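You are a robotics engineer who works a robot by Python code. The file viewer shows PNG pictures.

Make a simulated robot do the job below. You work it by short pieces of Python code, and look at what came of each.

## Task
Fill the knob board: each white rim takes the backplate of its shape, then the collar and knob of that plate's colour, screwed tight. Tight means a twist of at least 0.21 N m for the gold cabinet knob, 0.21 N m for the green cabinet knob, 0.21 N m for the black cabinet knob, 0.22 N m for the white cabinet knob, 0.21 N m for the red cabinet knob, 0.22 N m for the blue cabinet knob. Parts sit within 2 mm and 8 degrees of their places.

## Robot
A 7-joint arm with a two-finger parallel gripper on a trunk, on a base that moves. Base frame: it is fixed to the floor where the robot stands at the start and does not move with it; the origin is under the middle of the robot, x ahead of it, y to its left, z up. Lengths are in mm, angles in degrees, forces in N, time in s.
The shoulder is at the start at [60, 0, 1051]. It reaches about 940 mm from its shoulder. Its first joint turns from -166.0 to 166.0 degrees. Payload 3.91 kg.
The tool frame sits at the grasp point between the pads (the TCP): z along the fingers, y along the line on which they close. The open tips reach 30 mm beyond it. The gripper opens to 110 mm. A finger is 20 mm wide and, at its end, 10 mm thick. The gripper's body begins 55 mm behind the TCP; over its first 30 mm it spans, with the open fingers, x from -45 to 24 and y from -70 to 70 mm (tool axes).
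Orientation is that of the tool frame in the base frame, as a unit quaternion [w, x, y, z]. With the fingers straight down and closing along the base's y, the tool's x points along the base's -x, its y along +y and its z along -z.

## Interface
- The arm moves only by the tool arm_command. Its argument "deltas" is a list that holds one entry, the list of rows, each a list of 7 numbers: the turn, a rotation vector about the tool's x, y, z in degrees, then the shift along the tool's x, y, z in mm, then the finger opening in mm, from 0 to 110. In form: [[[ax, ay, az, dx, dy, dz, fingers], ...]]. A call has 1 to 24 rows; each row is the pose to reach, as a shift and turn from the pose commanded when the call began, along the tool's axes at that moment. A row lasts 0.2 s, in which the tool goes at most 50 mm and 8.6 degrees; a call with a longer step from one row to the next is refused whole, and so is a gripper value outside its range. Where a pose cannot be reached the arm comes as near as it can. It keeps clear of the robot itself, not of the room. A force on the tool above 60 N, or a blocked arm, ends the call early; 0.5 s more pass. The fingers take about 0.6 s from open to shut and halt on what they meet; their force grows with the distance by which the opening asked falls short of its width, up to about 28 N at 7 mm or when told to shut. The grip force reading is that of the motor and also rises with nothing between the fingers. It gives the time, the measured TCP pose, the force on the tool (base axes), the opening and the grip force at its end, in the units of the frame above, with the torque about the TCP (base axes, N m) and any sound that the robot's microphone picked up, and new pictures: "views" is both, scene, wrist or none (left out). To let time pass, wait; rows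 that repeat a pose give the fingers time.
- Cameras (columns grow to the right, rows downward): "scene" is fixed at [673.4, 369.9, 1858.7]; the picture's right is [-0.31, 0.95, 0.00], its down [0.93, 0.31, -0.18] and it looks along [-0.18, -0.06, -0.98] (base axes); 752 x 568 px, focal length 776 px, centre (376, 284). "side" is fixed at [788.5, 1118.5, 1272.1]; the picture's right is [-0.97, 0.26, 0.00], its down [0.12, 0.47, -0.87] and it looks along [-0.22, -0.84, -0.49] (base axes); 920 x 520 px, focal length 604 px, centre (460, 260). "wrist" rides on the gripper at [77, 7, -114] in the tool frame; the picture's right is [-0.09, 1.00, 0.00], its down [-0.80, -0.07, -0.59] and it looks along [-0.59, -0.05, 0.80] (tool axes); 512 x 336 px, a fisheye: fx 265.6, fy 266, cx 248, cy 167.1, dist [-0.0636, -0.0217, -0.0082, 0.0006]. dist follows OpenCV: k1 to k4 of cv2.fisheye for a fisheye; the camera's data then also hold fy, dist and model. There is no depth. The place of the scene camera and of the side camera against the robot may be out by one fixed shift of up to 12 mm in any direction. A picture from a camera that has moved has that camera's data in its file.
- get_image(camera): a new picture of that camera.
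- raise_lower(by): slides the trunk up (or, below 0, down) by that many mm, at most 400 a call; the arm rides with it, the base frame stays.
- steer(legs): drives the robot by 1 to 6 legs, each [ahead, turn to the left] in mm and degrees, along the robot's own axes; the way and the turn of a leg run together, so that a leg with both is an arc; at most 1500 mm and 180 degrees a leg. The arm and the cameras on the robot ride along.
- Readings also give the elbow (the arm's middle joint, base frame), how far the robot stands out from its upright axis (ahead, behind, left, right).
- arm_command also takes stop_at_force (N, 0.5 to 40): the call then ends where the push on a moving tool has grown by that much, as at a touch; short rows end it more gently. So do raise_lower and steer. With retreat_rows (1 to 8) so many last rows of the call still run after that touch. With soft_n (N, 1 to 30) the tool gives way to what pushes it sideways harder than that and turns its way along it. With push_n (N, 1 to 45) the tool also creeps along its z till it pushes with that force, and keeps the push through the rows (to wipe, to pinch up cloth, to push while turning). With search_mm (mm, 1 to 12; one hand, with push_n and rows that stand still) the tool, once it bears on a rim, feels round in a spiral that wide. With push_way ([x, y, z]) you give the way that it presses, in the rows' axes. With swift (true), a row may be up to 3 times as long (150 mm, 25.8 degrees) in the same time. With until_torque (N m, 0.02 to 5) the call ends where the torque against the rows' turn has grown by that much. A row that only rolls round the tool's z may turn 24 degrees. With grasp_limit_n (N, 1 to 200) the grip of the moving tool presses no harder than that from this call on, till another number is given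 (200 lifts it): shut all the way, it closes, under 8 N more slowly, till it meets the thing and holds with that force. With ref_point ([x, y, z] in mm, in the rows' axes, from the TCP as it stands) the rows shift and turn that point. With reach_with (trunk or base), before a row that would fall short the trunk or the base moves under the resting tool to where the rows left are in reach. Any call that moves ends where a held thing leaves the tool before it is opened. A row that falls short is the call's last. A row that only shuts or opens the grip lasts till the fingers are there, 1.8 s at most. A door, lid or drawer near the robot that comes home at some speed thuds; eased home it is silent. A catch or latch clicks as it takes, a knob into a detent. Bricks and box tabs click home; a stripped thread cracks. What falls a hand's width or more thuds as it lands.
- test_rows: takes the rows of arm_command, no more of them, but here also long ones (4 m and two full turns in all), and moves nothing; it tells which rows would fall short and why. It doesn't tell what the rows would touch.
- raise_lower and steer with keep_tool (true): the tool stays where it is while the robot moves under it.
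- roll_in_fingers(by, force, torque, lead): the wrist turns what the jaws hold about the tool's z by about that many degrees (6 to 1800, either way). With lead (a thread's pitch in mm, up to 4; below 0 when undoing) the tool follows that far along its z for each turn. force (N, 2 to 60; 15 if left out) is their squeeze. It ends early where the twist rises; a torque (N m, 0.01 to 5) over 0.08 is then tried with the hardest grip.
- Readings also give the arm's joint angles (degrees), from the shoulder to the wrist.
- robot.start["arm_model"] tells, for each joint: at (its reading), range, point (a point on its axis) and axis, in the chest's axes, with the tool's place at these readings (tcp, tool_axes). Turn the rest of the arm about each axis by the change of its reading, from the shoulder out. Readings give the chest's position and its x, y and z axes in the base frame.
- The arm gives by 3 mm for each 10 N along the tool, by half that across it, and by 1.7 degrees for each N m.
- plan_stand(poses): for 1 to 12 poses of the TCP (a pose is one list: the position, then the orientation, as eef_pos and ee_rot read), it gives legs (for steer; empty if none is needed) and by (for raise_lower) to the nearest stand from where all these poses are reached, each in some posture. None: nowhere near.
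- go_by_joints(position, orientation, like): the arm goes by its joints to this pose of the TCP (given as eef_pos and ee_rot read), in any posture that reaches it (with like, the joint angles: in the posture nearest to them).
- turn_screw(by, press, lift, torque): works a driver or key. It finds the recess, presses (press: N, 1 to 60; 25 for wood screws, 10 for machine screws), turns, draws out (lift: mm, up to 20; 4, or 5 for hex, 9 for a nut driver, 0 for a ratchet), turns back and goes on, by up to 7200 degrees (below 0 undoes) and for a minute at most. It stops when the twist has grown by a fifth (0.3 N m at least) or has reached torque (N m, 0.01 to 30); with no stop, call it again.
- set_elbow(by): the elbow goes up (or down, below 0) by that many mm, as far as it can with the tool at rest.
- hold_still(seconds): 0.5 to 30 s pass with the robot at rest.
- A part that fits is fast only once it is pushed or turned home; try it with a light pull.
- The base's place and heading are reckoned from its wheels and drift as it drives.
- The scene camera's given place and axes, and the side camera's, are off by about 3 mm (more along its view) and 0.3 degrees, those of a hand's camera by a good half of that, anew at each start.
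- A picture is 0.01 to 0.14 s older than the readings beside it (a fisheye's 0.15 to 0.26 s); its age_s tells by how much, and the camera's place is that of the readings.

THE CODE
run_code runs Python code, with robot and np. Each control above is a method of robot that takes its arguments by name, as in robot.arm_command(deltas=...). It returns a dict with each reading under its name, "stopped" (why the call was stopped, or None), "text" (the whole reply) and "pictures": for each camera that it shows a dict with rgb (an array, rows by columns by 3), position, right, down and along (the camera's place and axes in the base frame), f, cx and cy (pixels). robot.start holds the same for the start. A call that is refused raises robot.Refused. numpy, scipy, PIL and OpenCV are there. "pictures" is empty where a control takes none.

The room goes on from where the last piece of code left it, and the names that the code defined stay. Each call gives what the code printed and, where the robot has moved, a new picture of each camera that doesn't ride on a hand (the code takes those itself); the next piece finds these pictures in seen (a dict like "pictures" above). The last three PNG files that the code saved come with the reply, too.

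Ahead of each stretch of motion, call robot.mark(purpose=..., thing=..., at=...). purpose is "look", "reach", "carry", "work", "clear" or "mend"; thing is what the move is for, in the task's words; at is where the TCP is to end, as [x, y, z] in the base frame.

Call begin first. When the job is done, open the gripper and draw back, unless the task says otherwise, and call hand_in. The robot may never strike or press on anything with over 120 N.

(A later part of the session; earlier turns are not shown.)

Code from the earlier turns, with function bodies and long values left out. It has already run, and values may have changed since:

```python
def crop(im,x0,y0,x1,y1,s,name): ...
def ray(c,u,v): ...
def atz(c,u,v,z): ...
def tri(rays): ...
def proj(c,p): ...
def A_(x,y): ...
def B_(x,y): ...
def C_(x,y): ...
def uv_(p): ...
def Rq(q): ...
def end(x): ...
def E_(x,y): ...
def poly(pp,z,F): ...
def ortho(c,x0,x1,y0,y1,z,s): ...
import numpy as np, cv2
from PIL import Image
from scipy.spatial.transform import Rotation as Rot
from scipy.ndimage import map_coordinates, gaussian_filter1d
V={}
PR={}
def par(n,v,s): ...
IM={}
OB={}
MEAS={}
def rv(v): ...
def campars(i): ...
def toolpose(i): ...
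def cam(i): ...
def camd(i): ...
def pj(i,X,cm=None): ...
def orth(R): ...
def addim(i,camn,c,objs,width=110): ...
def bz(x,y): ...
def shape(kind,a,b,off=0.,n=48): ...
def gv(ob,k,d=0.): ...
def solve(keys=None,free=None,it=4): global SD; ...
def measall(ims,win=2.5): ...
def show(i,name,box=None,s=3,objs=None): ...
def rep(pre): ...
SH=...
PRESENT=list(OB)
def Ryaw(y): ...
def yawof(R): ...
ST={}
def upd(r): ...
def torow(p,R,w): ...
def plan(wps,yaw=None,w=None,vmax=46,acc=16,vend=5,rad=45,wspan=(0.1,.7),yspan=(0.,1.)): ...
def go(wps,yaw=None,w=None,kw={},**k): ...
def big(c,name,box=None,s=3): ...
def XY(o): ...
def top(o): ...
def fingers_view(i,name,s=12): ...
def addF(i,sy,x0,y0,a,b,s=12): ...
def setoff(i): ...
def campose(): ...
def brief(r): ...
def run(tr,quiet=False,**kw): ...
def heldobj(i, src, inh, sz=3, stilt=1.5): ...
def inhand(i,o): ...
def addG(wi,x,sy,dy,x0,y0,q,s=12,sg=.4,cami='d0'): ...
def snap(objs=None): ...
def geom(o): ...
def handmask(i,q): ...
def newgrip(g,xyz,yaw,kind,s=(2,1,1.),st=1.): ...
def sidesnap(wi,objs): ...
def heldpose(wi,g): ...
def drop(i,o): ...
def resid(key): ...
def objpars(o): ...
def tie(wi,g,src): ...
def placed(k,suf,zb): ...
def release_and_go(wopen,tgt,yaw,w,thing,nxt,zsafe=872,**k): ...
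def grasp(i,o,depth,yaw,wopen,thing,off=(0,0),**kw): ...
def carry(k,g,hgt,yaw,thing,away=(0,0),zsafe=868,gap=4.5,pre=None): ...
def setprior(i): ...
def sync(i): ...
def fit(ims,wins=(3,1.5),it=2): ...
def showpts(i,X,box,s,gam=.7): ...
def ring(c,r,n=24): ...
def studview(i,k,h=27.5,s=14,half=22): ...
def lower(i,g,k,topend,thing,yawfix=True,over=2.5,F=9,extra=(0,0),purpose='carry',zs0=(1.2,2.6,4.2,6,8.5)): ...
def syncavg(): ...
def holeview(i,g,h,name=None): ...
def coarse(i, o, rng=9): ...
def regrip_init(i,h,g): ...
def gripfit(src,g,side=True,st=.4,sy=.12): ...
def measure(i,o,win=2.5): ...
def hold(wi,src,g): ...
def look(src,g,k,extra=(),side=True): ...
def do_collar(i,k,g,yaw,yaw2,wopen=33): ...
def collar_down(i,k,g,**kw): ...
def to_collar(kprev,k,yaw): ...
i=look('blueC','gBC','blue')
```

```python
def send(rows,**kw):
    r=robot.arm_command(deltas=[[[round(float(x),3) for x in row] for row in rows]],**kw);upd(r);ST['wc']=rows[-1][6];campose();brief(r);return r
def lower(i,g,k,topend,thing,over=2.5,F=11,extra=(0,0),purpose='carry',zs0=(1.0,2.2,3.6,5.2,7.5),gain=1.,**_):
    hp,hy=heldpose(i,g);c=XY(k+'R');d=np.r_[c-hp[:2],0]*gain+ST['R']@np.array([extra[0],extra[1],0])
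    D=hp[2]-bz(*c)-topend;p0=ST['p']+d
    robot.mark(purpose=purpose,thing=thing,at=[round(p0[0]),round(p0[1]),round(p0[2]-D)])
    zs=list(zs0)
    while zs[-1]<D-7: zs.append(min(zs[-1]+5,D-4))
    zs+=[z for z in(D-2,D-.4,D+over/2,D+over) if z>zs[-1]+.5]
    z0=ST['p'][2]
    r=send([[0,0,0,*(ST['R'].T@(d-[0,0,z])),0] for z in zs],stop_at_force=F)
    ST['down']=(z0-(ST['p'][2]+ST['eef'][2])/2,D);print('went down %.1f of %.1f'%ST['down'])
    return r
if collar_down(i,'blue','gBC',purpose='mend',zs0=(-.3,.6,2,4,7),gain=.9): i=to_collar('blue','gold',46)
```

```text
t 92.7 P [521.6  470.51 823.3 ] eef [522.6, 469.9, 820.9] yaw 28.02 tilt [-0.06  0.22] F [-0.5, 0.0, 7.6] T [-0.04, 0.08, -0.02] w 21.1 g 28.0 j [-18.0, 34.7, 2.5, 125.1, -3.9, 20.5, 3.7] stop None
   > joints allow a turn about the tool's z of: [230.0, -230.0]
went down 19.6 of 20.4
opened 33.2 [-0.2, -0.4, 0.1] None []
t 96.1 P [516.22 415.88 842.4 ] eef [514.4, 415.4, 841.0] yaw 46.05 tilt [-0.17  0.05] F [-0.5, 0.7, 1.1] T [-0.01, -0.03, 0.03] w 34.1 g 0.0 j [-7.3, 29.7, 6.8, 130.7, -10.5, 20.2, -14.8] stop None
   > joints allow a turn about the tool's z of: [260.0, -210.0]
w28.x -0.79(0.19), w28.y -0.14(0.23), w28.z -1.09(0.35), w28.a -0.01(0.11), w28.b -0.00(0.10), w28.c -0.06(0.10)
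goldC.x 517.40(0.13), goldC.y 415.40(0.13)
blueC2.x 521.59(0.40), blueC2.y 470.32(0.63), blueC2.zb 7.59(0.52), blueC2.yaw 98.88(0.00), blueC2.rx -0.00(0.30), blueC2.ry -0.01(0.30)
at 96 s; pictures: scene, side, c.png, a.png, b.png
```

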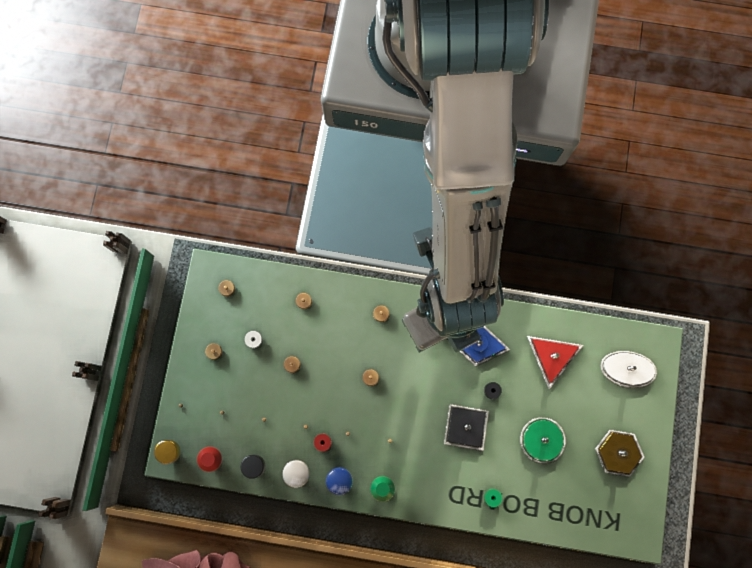

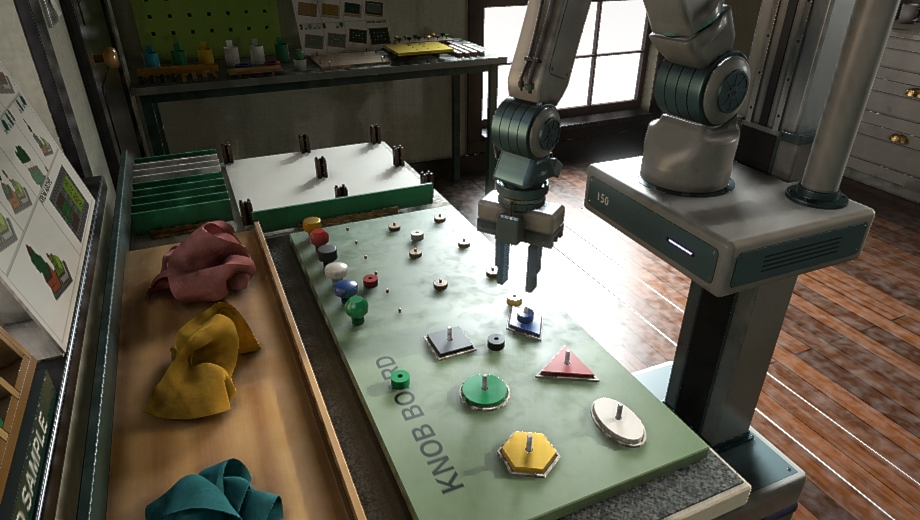

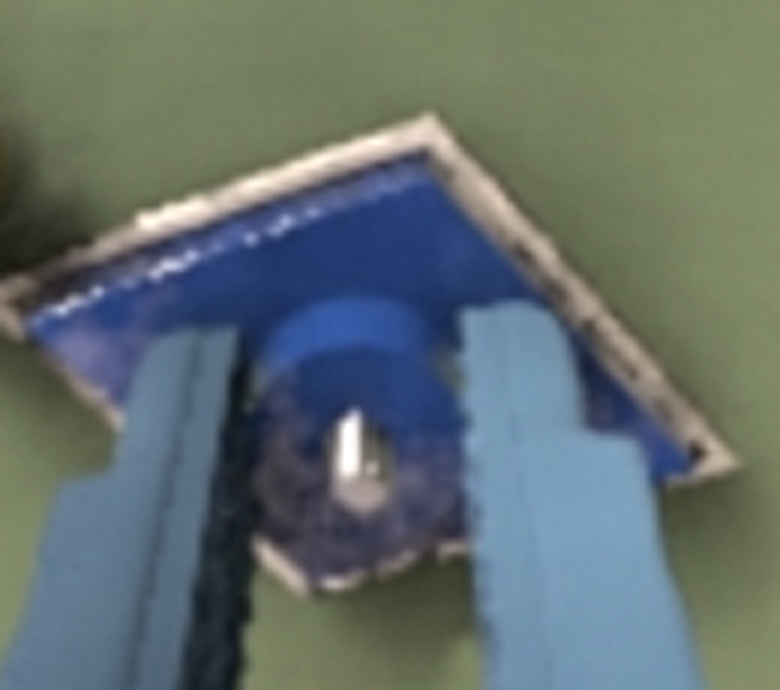

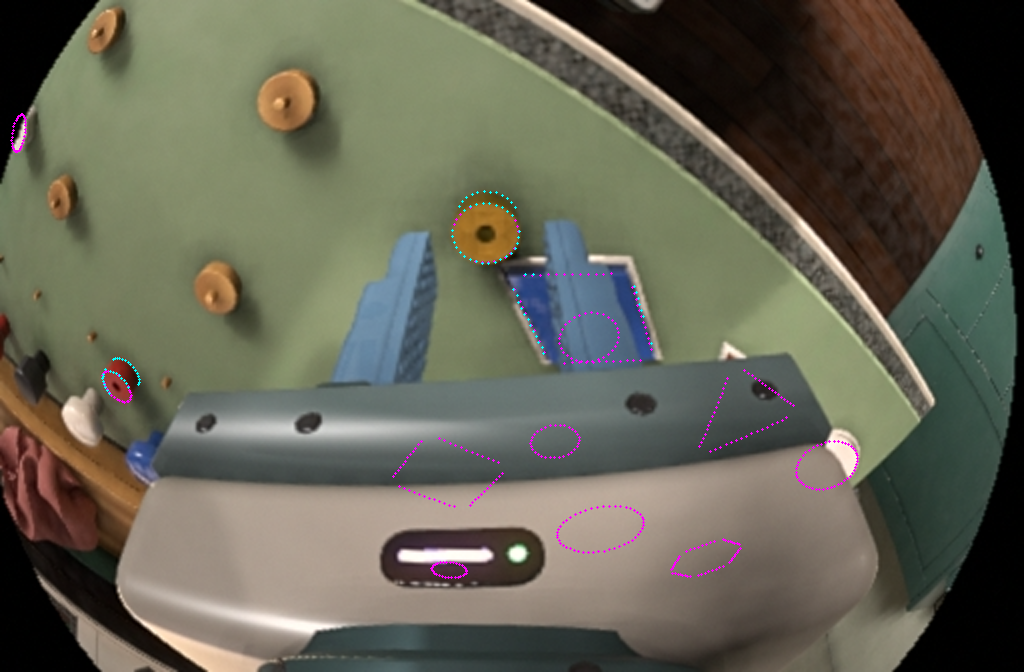

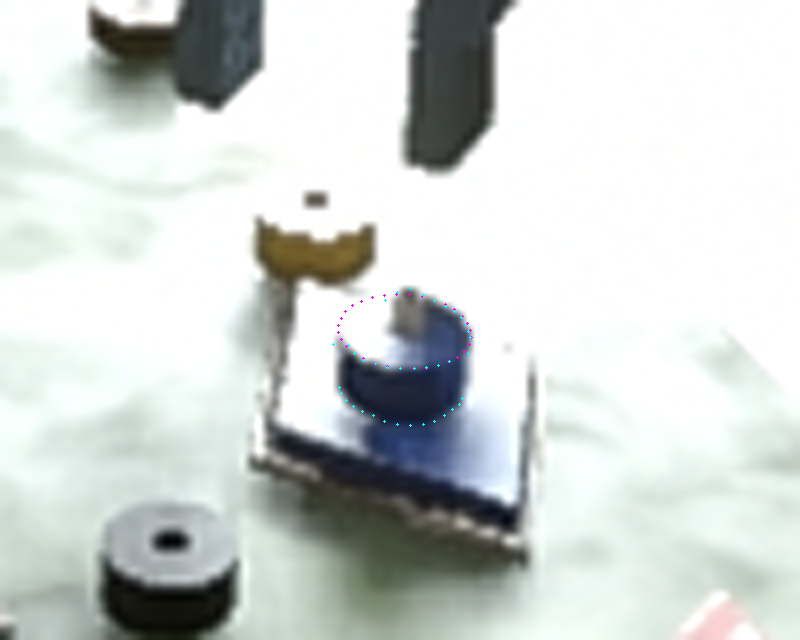

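```python
i=do_collar(i,'gold','gOC',46,44)
```

```text
target [517.4 415.4 815.5] 5
t 97.6 P [517.28 415.3  816.25] eef [518.6, 415.6, 814.7] yaw 45.94 tilt [-0.06 -0.49] F [-0.2, 0.1, 0.0] T [0.04, 0.03, -0.03] w 22.0 g 28.4 j [-8.6, 33.8, 5.2, 130.4, -11.5, 15.9, -13.9] stop None
   > joints allow a turn about the tool's z of: [260.0, -210.0]
coarse shift [0.5 0.5]
gOC.x 0.15(0.26), gOC.y 0.04(0.09), gOC.z 21.57(0.47), gOC.yaw -45.94(0.00), gOC.rx -0.00(0.39), gOC.ry 0.00(0.38)
w29.x 0.87(0.26), w29.y -0.32(0.37), w29.z -1.24(0.39), w29.a -0.01(0.12), w29.b 0.02(0.11), w29.c -0.08(0.14)
rows 12 target [602.9 695.5 845.9]
t 100.3 P [604.2  695.75 846.48] eef [603.3, 695.2, 846.0] yaw 44.02 tilt [0.16 0.24] F [0.1, -0.6, -0.6] T [0.02, -0.02, -0.03] w 22.0 g 27.3 j [-30.3, 51.5, 8.3, 81.3, -8.5, 47.9, 5.2] stop None
   > joints allow a turn about the tool's z of: [210.0, -210.0]
gOC.x 0.16(0.19), gOC.y 0.04(0.09), gOC.z 21.59(0.35), gOC.yaw -45.94(0.00), gOC.rx -0.04(0.39), gOC.ry 0.13(0.36)
w30.x -0.34(0.23), w30.y -0.50(0.21), w30.z 0.27(0.29), w30.a -0.15(0.10), w30.b -0.08(0.10), w30.c -0.01(0.07)
gold stud [602.77 695.42] plate [602.72 694.95]
to stud [-0.89  0.25] top over board 43.3
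at 100 s; pictures: scene, side, a.png, b.png, c.png
```

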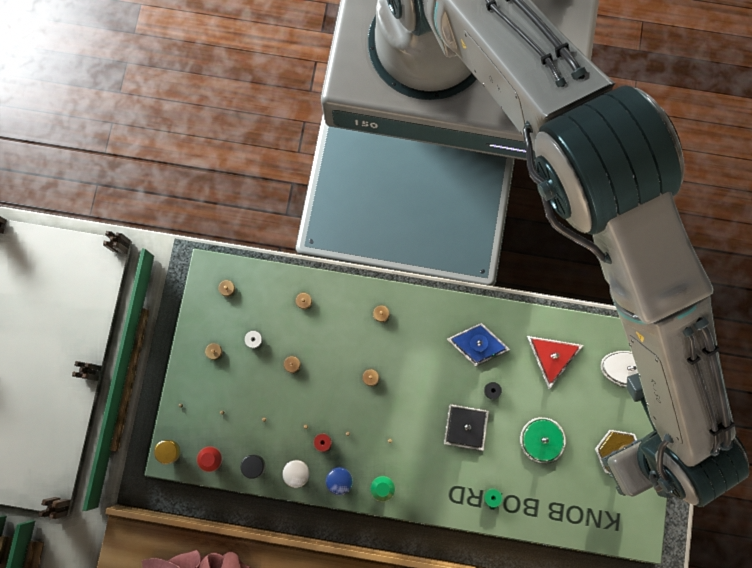

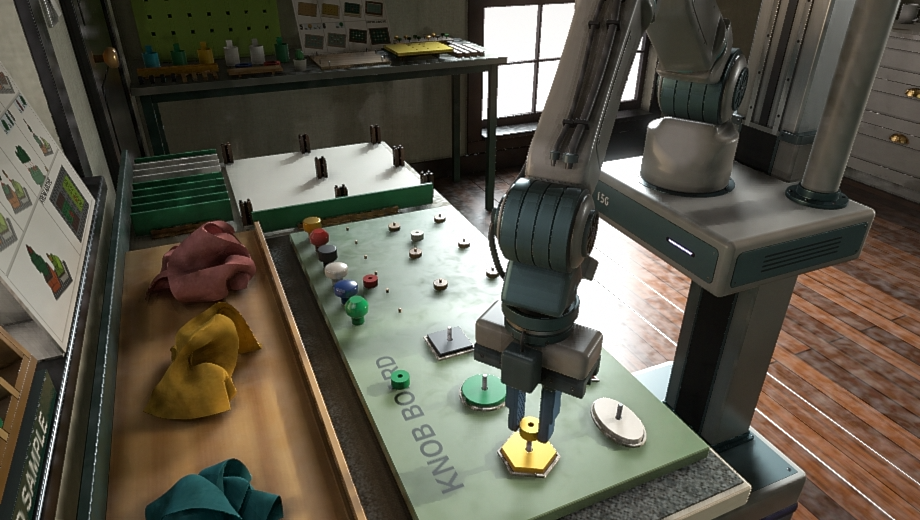

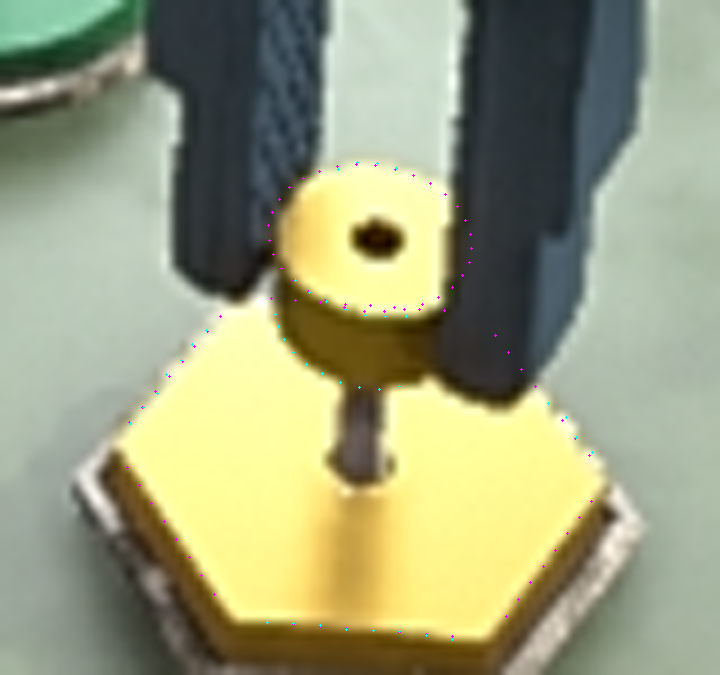

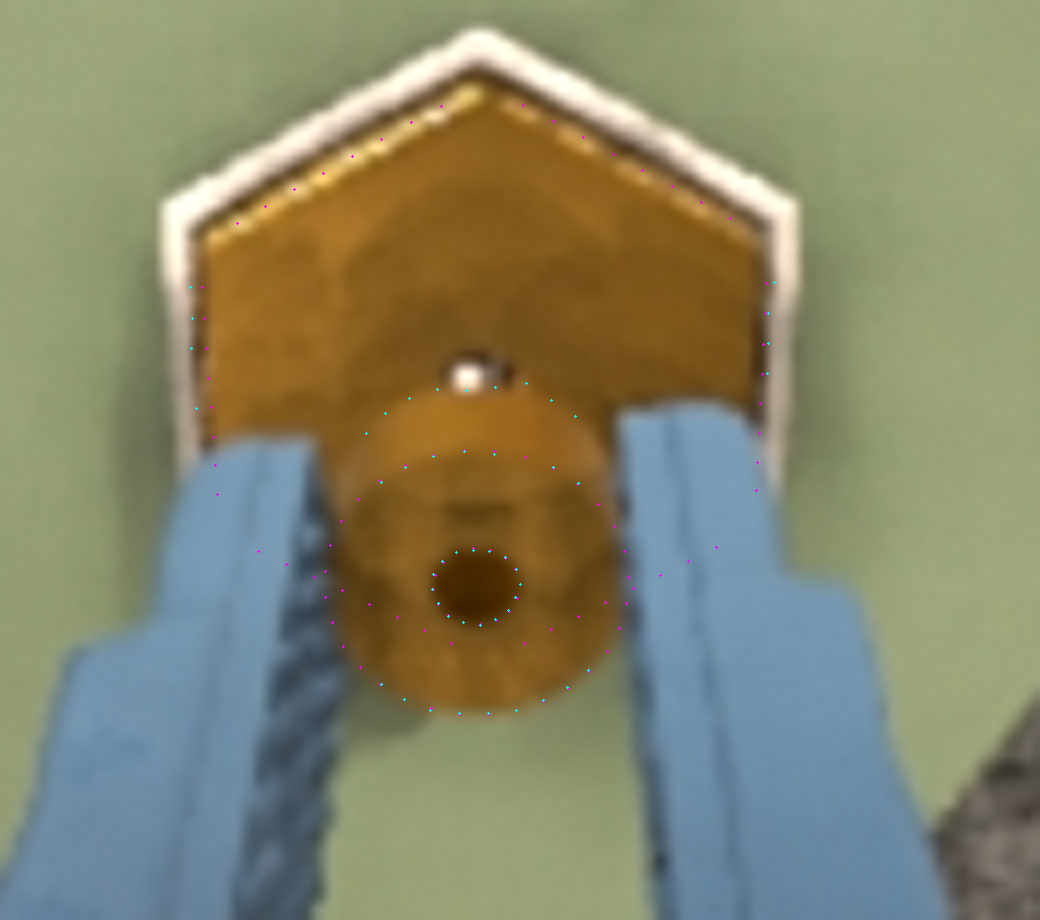

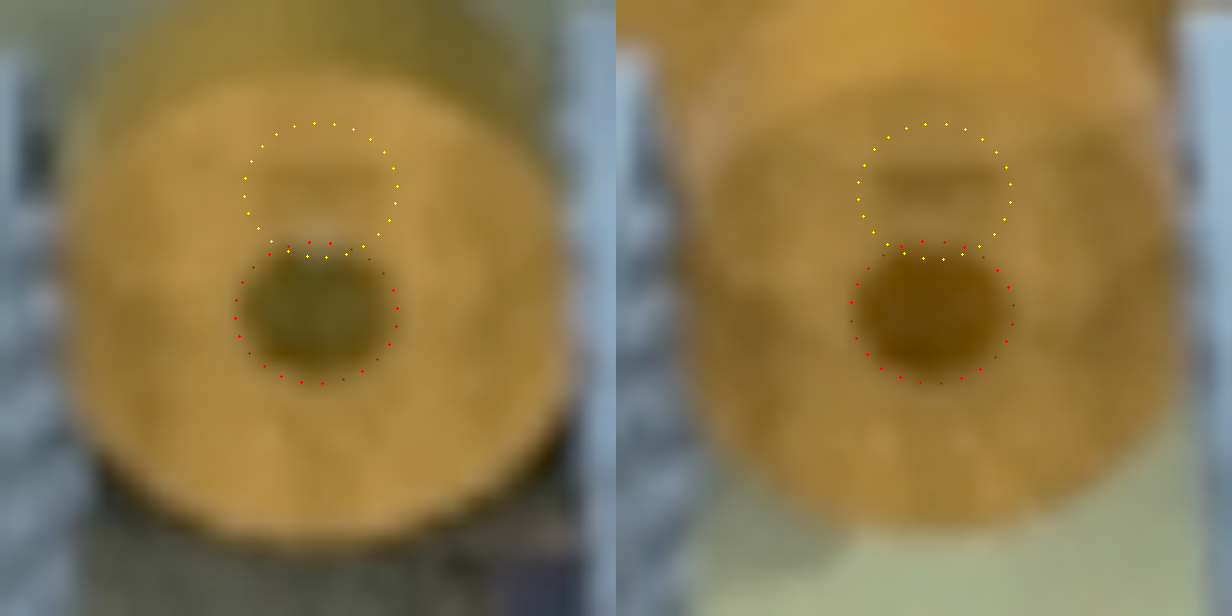

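```python
def axisview(i,g,k,zlist,name='a.png'):
    hp=heldpose(i,g)[0];c=XY(k+'R');zb=bz(*c);out=[]
    for j,s,half in((i,14,26),('d'+i[1:],14,26)):
        q=pj(j,np.r_[c,(hp[2]+zb+zlist[0])/2])[0].round().astype(int)
        X=[(ring(hp,3.3),(255,0,0))]+[(ring([*c,zb+z],3),(0,255,255)) for z in zlist]+[(ring([hp[0],hp[1],zb+zlist[0]],3,12),(255,0,255))]
        out.append(showpts(j,X,(q[0]-half,q[1]-half,q[0]+half,q[1]+half),s))
    Image.fromarray(np.hstack(out)).save(name)
axisview(i,'gOC','gold',[7.5,18])
print([(k,len(MEAS[k]['idx']),np.round(np.std(resid(k)),2)) for k in MEAS if k[0] in(i,'d'+i[1:])])
```

```text
[(('w30', 'greenC'), 42, np.float64(0.3)), (('w30', 'greenP2'), 33, np.float64(1.2)), (('w30', 'whiteP2'), 9, np.float64(1.42)), (('w30', 'goldP2'), 8, np.float64(0.95)), (('w30', 'goldC@w30'), 25, np.float64(0.27)), (('w30', 'goldC@w30h'), 16, np.float64(0.19)), (('d30', 'goldC@w30'), 21, np.float64(0.56)), (('d30', 'goldP2'), 19, np.float64(0.4))]
at 100 s; pictures: a.png
```

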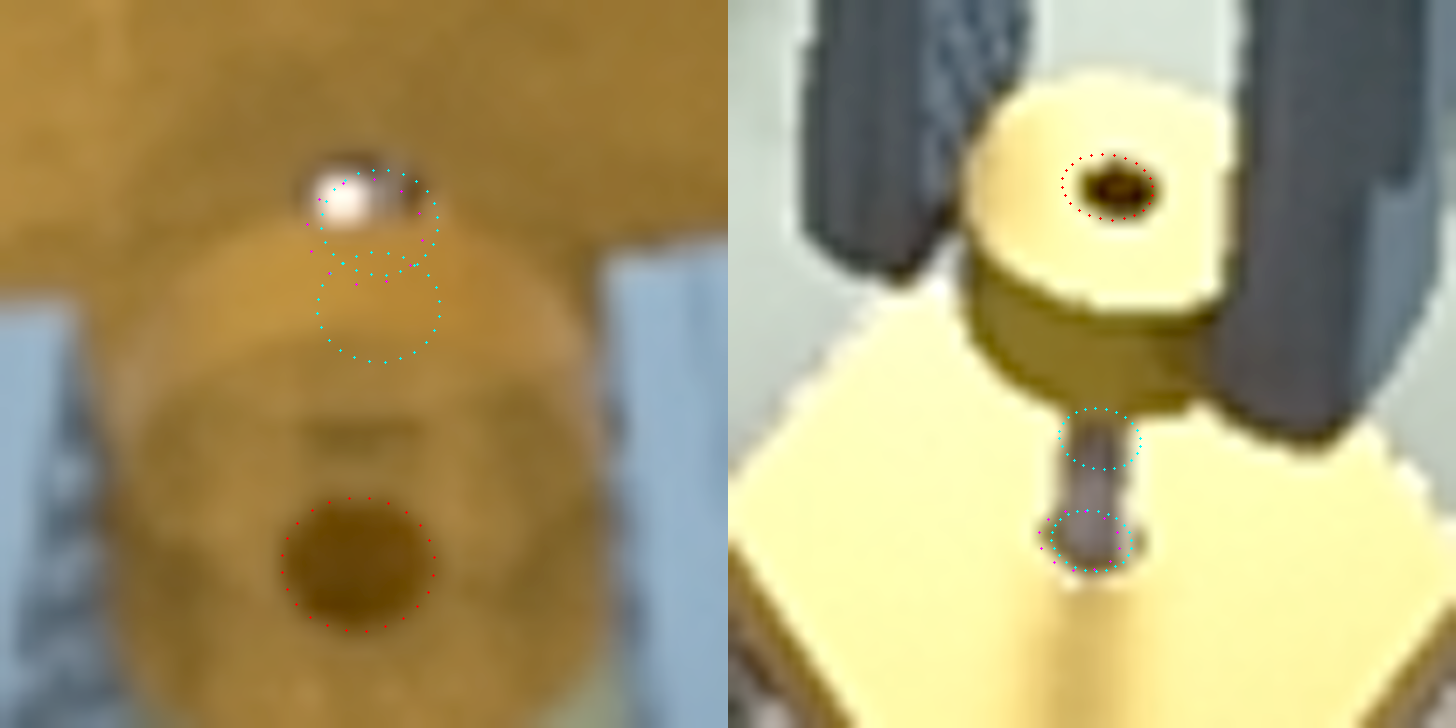

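```python
import time
par('rim.out',3.75,.4);par('rim.top',3.0,.15)
for k in SH:
    OB[k+'O']=dict(OB[k+'R'],type='prism',off='rim.out',h='rim.top',lone=True,w=.8,outer=True)
    PRESENT.append(k+'O');OB[k+'P2']['w']=.35
_measure2=measure
def measure(i,o,win=2.5):
    if OB[o].get('outer'):
        s=IM[i]['objs'];IM[i]['objs']=[x for x in s if x!=o[:-1]+'P2']
        try: _measure2(i,o,min(win,2))
        finally: IM[i]['objs']=s
        M=MEAS.get((i,o))
        if M is not None:
            # keep only white-inside, darker-outside edges
            f=IM[i]['f'];g=lambda p:sum(map_coordinates(f[...,c],[p[:,1],p[:,0]],order=1,mode='nearest') for c in(0,2))/2
            ok=g(M['m']-1.2*M['n'])-g(M['m']+1.5*M['n'])>18
            if ok.sum()<5: MEAS.pop((i,o))
            else:
                for a in M: M[a]=M[a][ok]
    else: _measure2(i,o,win)
t0=time.time()
for j in IM:
    if IM[j]['cam']!='side':
        IM[j]['objs']+= [k+'O' for k in SH]
        for k in SH:
            measure(j,k+'O',1.5)
            if k+'P2' in IM[j]['objs']: measure(j,k+'P2',1.2)
solve(it=2);print(time.time()-t0)
fit([i,'d'+i[1:]],(1.5,1.2))
for p in('rim','z0','t','w.',i,'gOC'): rep(p)
print({k:XY(k+'R').round(2) for k in SH})
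print([(k,len(MEAS[k]['idx']),np.round(np.std(resid(k)),2)) for k in MEAS if k[0] in(i,'d'+i[1:])])
d=XY('goldR')-heldpose(i,'gOC')[0][:2];print(d,ST['R'].T@np.r_[d,0])
axisview(i,'gOC','gold',[7.5,18]);show(i,'b.png',(60,20,400,200),4)
```

```text
8.630170583724976
rim.off 2.58(0.03), rim.h 2.04(0.07), rim.out 3.78(0.03), rim.top 3.04(0.09)
z0 782.09(0.28)
tx -0.53(0.72), ty -0.14(0.49)
w.x 0.41(0.18), w.y 2.82(0.12), w.z -4.63(0.26), w.a -0.05(0.03), w.b 0.04(0.05), w.c 0.05(0.04)
w30.x -0.98(0.20), w30.y -0.17(0.19), w30.z 0.92(0.26), w30.a -0.17(0.09), w30.b -0.02(0.10), w30.c -0.03(0.06)
gOC.x -0.12(0.18), gOC.y 0.02(0.09), gOC.z 22.12(0.34), gOC.yaw -45.94(0.00), gOC.rx -0.04(0.39), gOC.ry 0.11(0.36)
{'green': array([618.8 , 591.75]), 'red': array([505.16, 574.37]), 'black': array([634.77, 487.88]), 'gold': array([602.89, 695.47]), 'blue': array([521.22, 470.64]), 'white': array([489.36, 678.32])}
[(('w30', 'greenC'), 41, np.float64(0.32)), (('w30', 'greenP2'), 29, np.float64(0.39)), (('w30', 'whiteP2'), 8, np.float64(0.16)), (('w30', 'goldC@w30'), 24, np.float64(0.26)), (('w30', 'goldC@w30h'), 16, np.float64(0.19)), (('d30', 'goldC@w30'), 21, np.float64(0.34)), (('d30', 'goldP2'), 19, np.float64(0.15)), (('w30', 'greenO'), 42, np.float64(0.34)), (('w30', 'goldO'), 30, np.float64(0.16)), (('w30', 'whiteO'), 14, np.float64(0.64)), (('w30', 'blackO'), 27, np.float64(0.33))]
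[-0.31864933 -0.21055488] [0.37549445 0.06980704 0.00128435]
at 100 s; pictures: a.png, b.png
```

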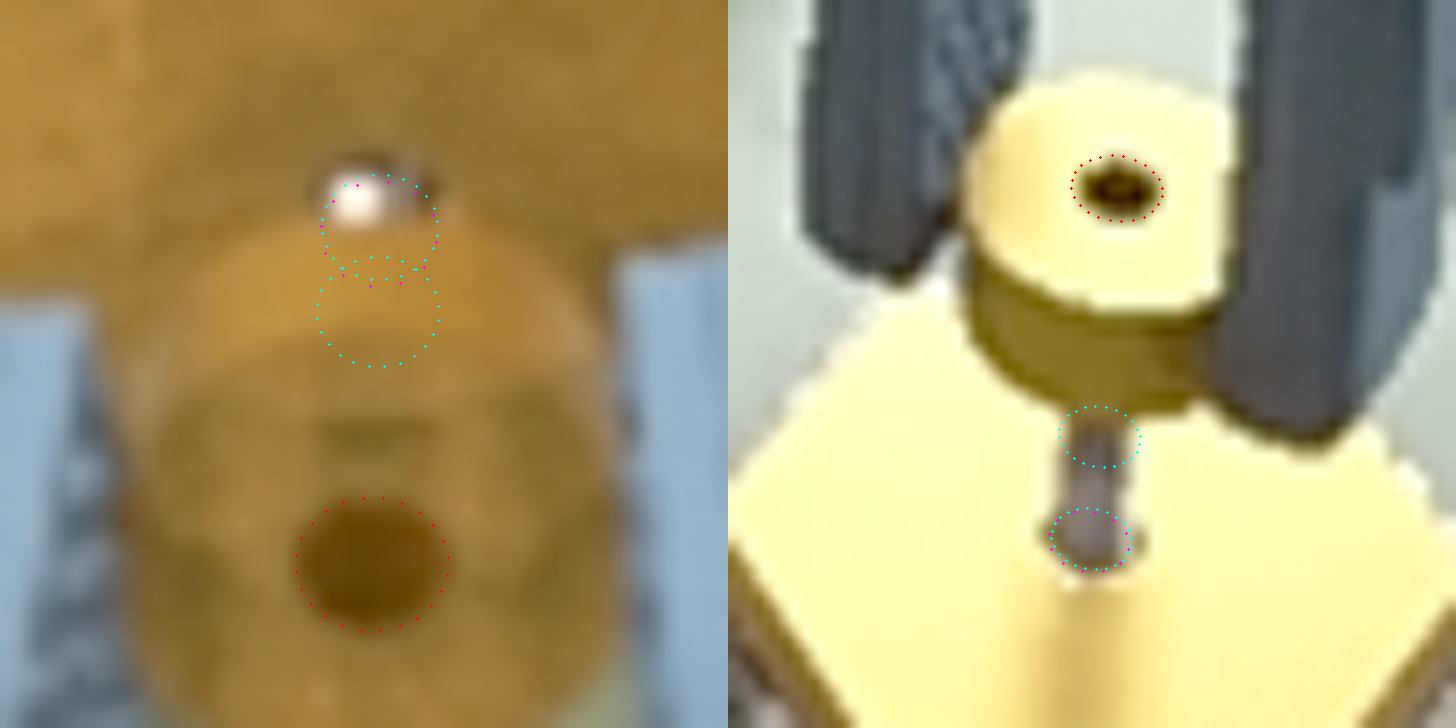

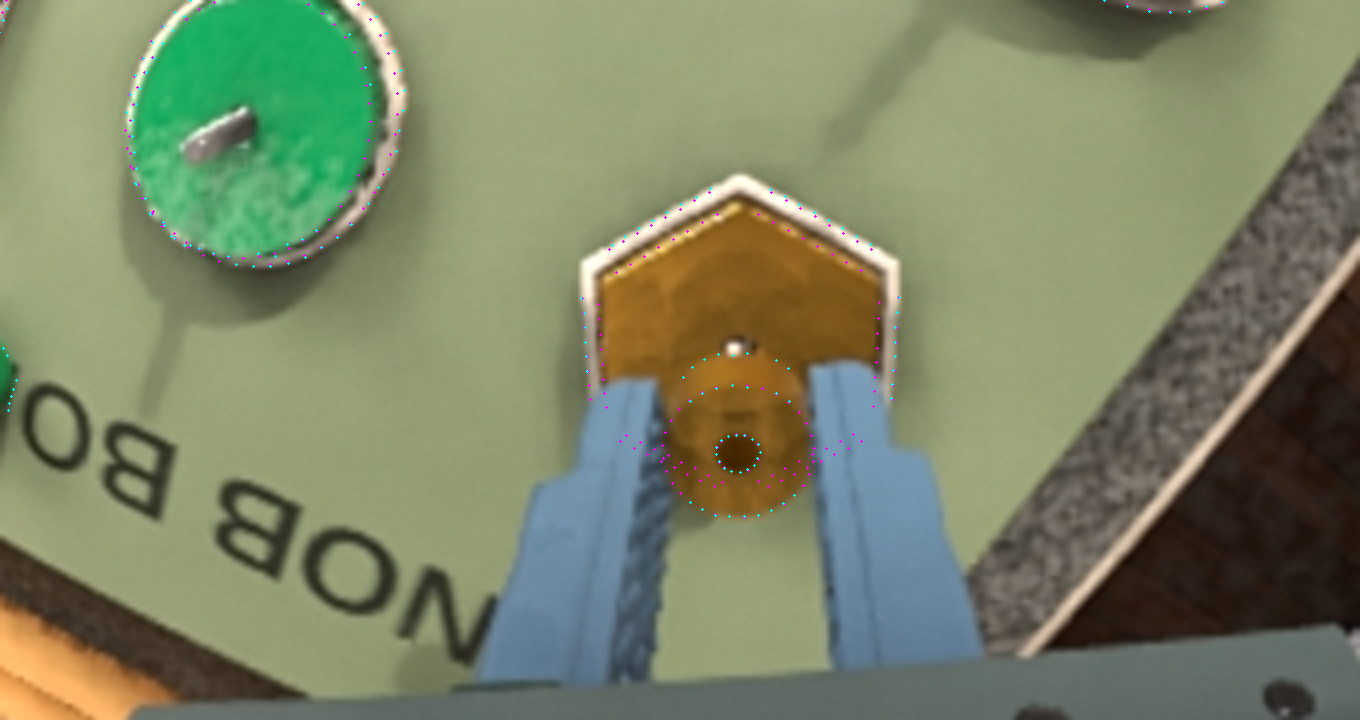

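```python
if collar_down(i,'gold','gOC'): i=to_collar('gold','green',30)
```

```text
t 102.9 P [603.   694.94 823.77] eef [601.8, 696.4, 823.7] yaw 44.05 tilt [0.24 0.03] F [-1.4, -0.9, 8.0] T [-0.01, -0.02, 0.0] w 22.0 g 28.4 j [-30.5, 53.7, 8.0, 81.3, -8.8, 45.7, 5.4] stop None
   > joints allow a turn about the tool's z of: [210.0, -210.0]
went down 23.7 of 24.7
opened 33.0 [0.5, 0.1, 0.4] None []
t 106.2 P [712.57 547.34 840.78] eef [714.2, 547.6, 841.3] yaw 30.26 tilt [-0.12  0.21] F [0.3, -1.3, -0.4] T [-0.01, -0.02, -0.02] w 34.9 g 0.0 j [-14.8, 52.7, 5.2, 79.5, -5.6, 48.4, -0.5] stop None
   > joints allow a turn about the tool's z of: [210.0, -200.0]
w31.x -0.00(0.18), w31.y 0.22(0.21), w31.z 0.11(0.30), w31.a -0.04(0.11), w31.b 0.02(0.11), w31.c -0.04(0.08)
greenC.x 712.61(0.17), greenC.y 548.09(0.15)
goldC2.x 602.90(0.27), goldC2.y 695.58(0.25), goldC2.zb 8.24(0.25), goldC2.yaw 98.71(0.00), goldC2.rx -0.01(0.29), goldC2.ry 0.00(0.30)
at 106 s; pictures: scene, side, c.png, a.png, b.png
```

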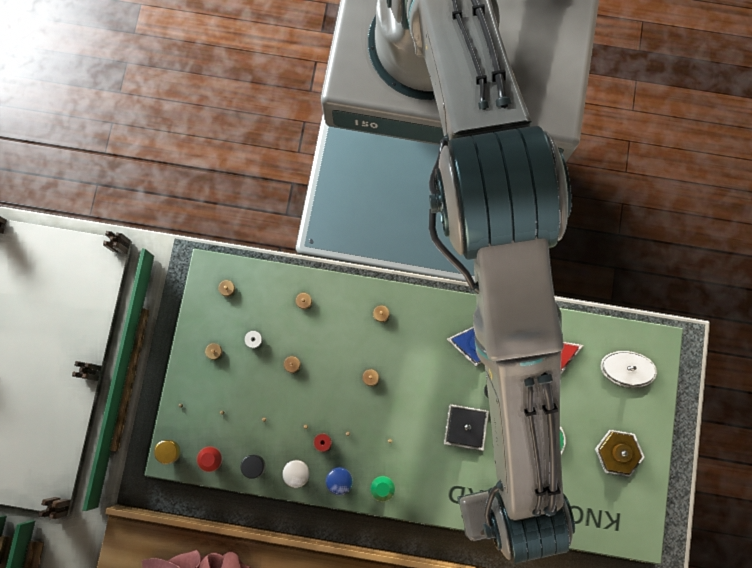

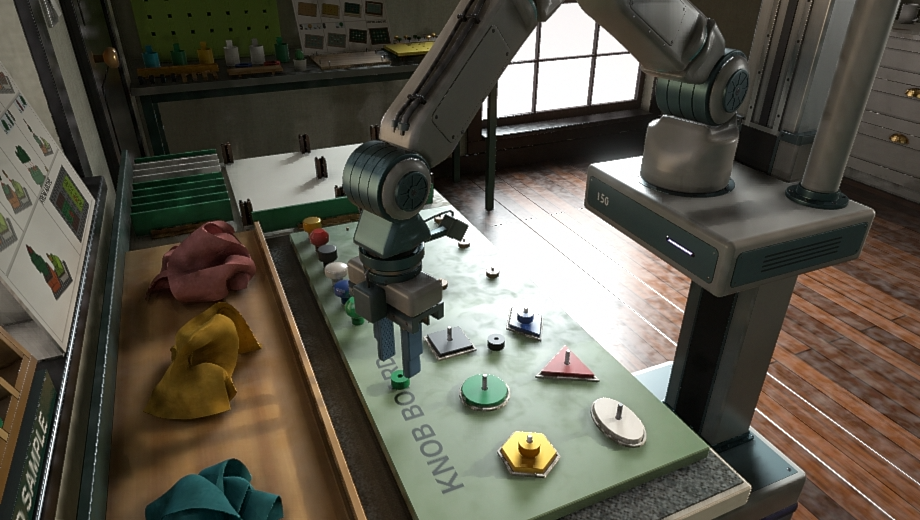

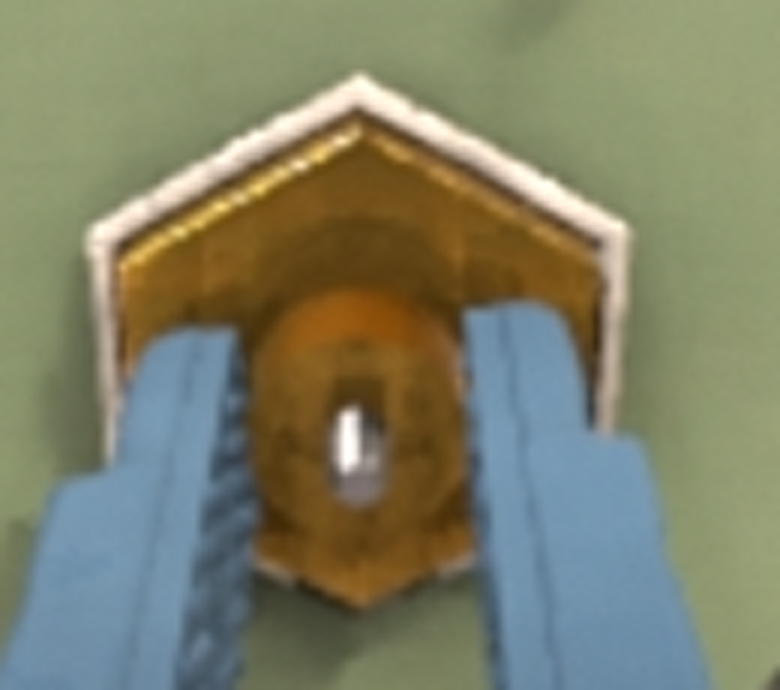

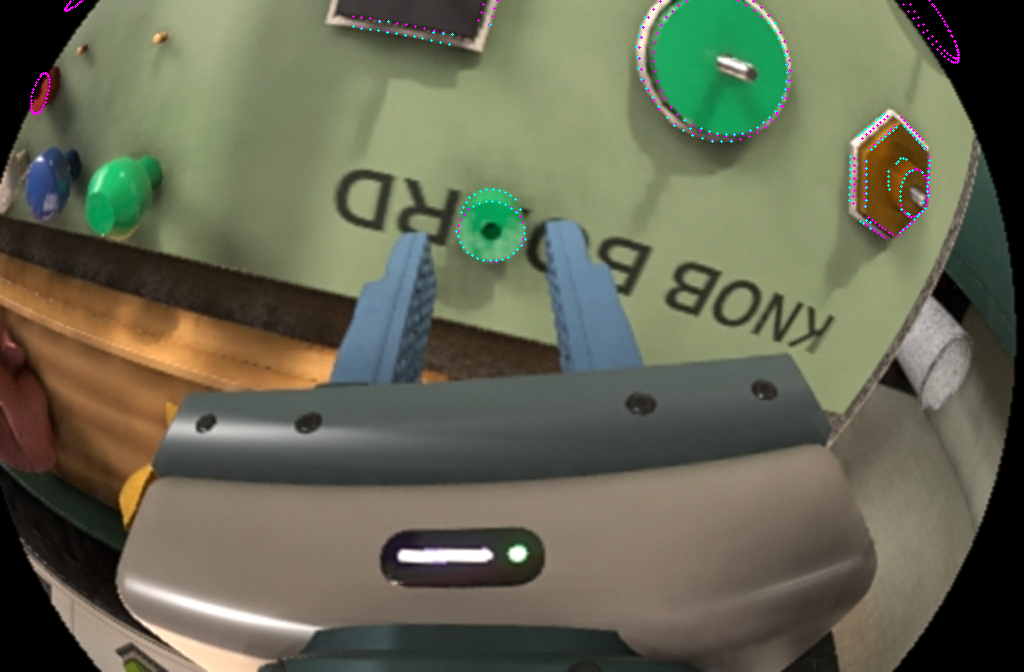

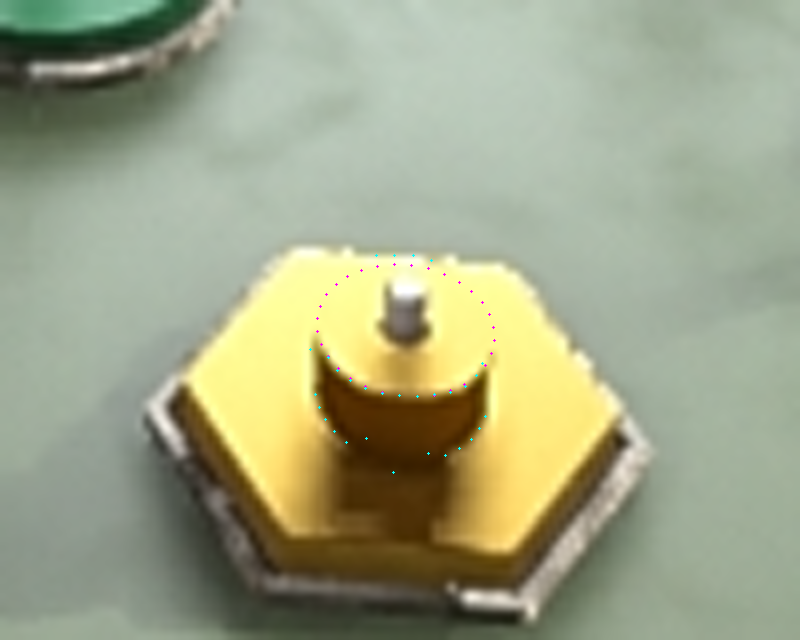

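```python
i=do_collar(i,'green','gGC',30,35);axisview(i,'gGC','green',[7.5,18],'c.png')
```

```text
target [712.6 548.1 815.4] 5
t 107.7 P [713.62 547.99 815.21] eef [713.6, 548.0, 814.4] yaw 29.92 tilt [-0.09  0.03] F [-0.5, -0.1, -0.6] T [-0.02, 0.01, 0.0] w 20.7 g 27.6 j [-15.1, 55.1, 4.9, 79.4, -5.7, 45.8, 0.0] stop None
   > joints allow a turn about the tool's z of: [210.0, -200.0]
coarse shift [0. 1.]
gGC.x 0.22(0.24), gGC.y -0.01(0.10), gGC.z 21.18(0.43), gGC.yaw -29.92(0.00), gGC.rx 0.01(0.39), gGC.ry 0.03(0.38)
w32.x -0.43(0.16), w32.y -0.33(0.26), w32.z -0.61(0.33), w32.a -0.00(0.10), w32.b 0.00(0.11), w32.c -0.06(0.08)
rows 8 target [619.  591.9 845.4]
t 109.7 P [619.74 593.54 846.73] eef [619.5, 591.1, 845.4] yaw 34.83 tilt [0.05 0.09] F [0.3, -0.3, 0.0] T [0.0, -0.01, -0.01] w 20.7 g 27.8 j [-22.3, 45.1, 6.0, 94.8, -6.6, 40.6, 4.9] stop None
gGC.x 0.27(0.19), gGC.y -0.01(0.09), gGC.z 21.01(0.35), gGC.yaw -29.92(0.00), gGC.rx 0.03(0.39), gGC.ry 0.12(0.36)
w33.x -0.63(0.17), w33.y -0.30(0.19), w33.z -0.51(0.22), w33.a 0.03(0.10), w33.b 0.03(0.10), w33.c 0.09(0.07)
green stud [618.86 591.72] plate [619.33 591.95]
to stud [ 0.   -1.38] top over board 43.1
at 110 s; pictures: scene, side, a.png, b.png, c.png
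```

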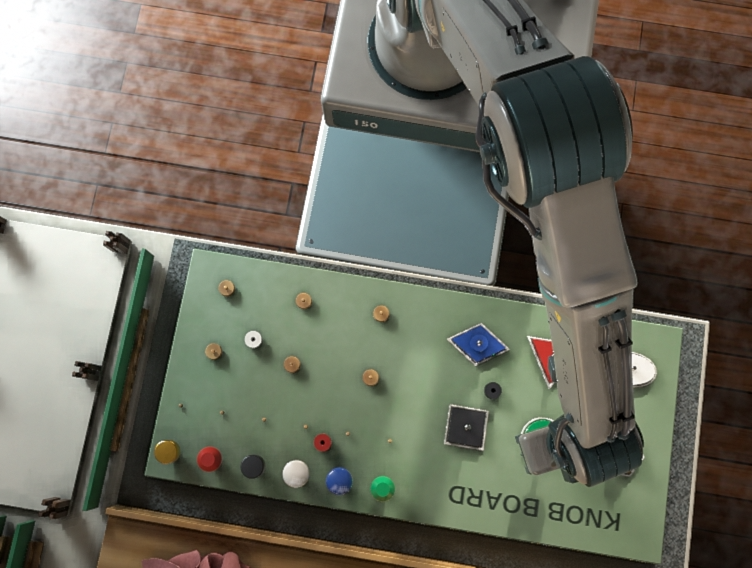

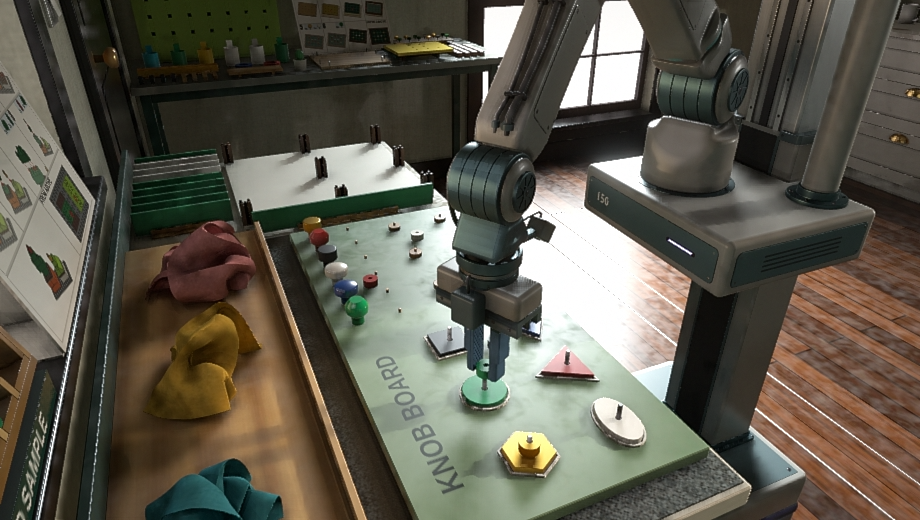

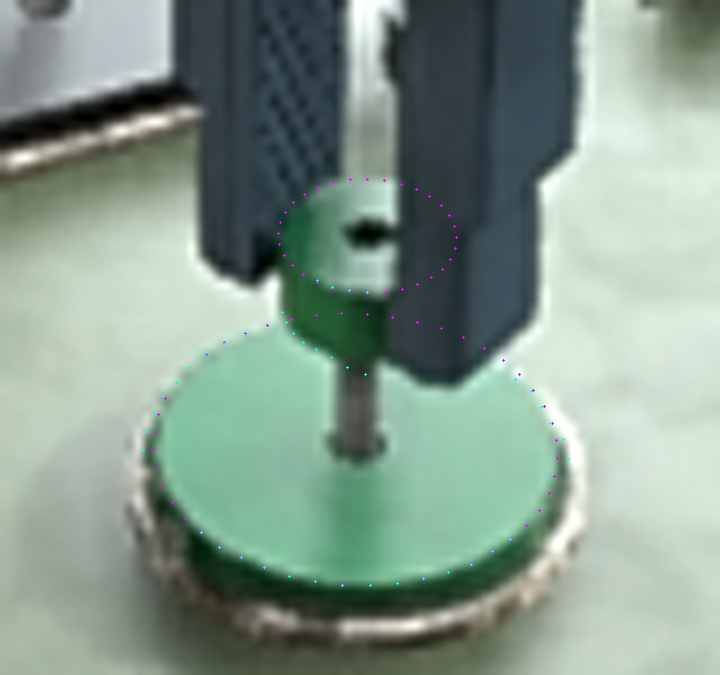

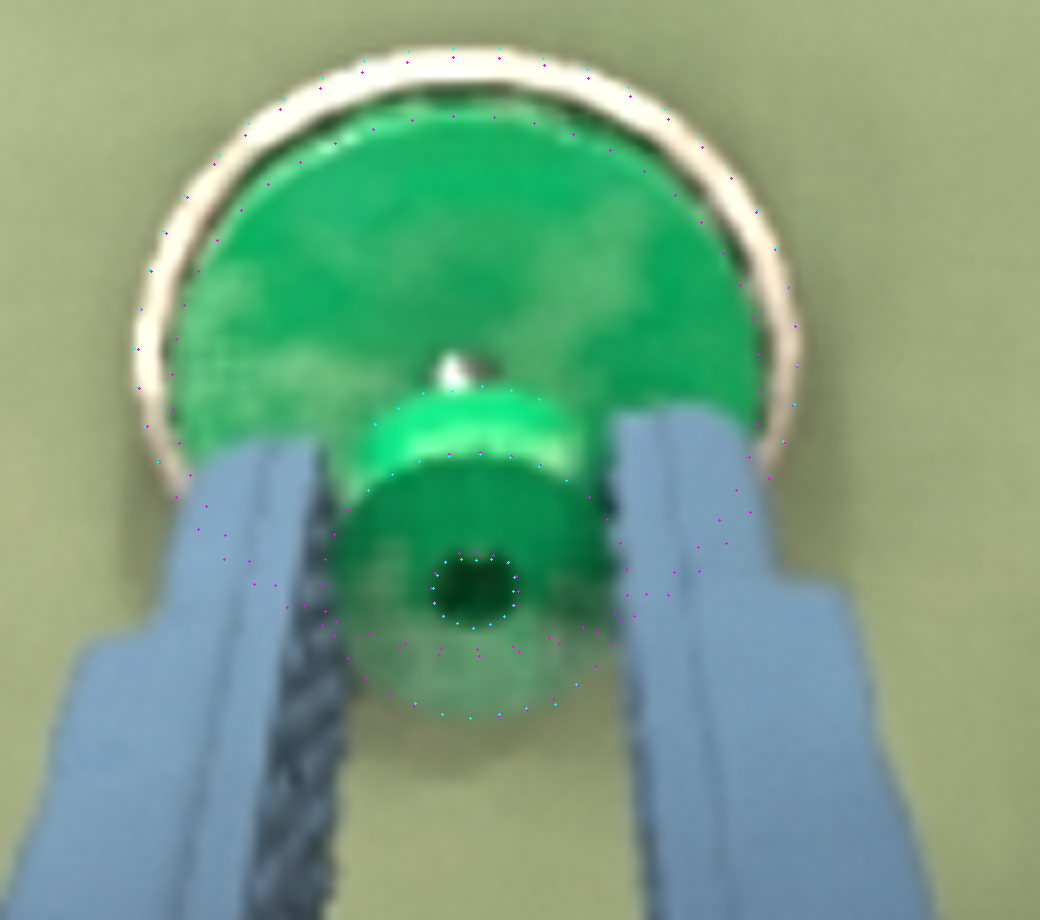

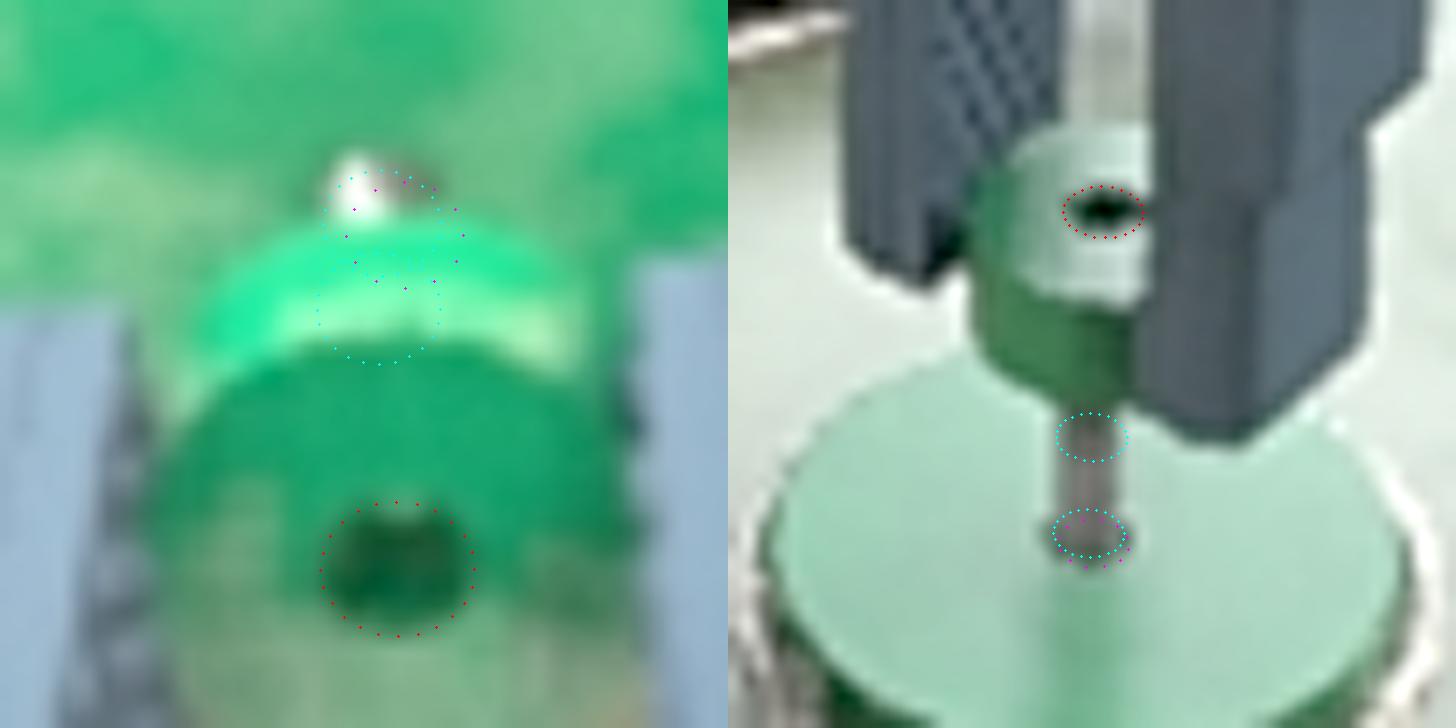

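```python
if collar_down(i,'green','gGC',gain=.9): i=to_collar('green','black',22)
```

```text
t 112.3 P [619.51 592.44 823.57] eef [619.5, 592.0, 822.6] yaw 34.81 tilt [ 0.01 -0.14] F [1.1, 1.9, 6.2] T [-0.02, 0.09, 0.01] w 20.7 g 27.8 j [-22.5, 47.6, 5.7, 94.8, -6.9, 38.0, 5.0] stop None
went down 23.1 of 24.5
opened 32.5 [-1.1, -0.2, -0.8] None []
t 115.3 P [578.33 507.72 841.65] eef [576.5, 507.4, 840.6] yaw 22.26 tilt [0.04 0.05] F [0.2, 0.0, 0.2] T [0.02, -0.01, 0.04] w 34.6 g 0.1 j [-18.4, 37.4, 3.0, 112.6, -3.5, 30.1, 9.7] stop None
   > joints allow a turn about the tool's z of: [220.0, -230.0]
w34.x -1.41(0.15), w34.y -0.98(0.16), w34.z -0.85(0.18), w34.a 0.04(0.07), w34.b 0.14(0.10), w34.c -0.05(0.05)
blackC.x 576.58(0.12), blackC.y 507.68(0.10)
greenC2.x 618.78(0.34), greenC2.y 591.64(0.62), greenC2.zb 7.94(0.60), greenC2.yaw 9.10(0.00), greenC2.rx -0.03(0.29), greenC2.ry 0.02(0.30)
at 115 s; pictures: scene, side, c.png, a.png, b.png
```

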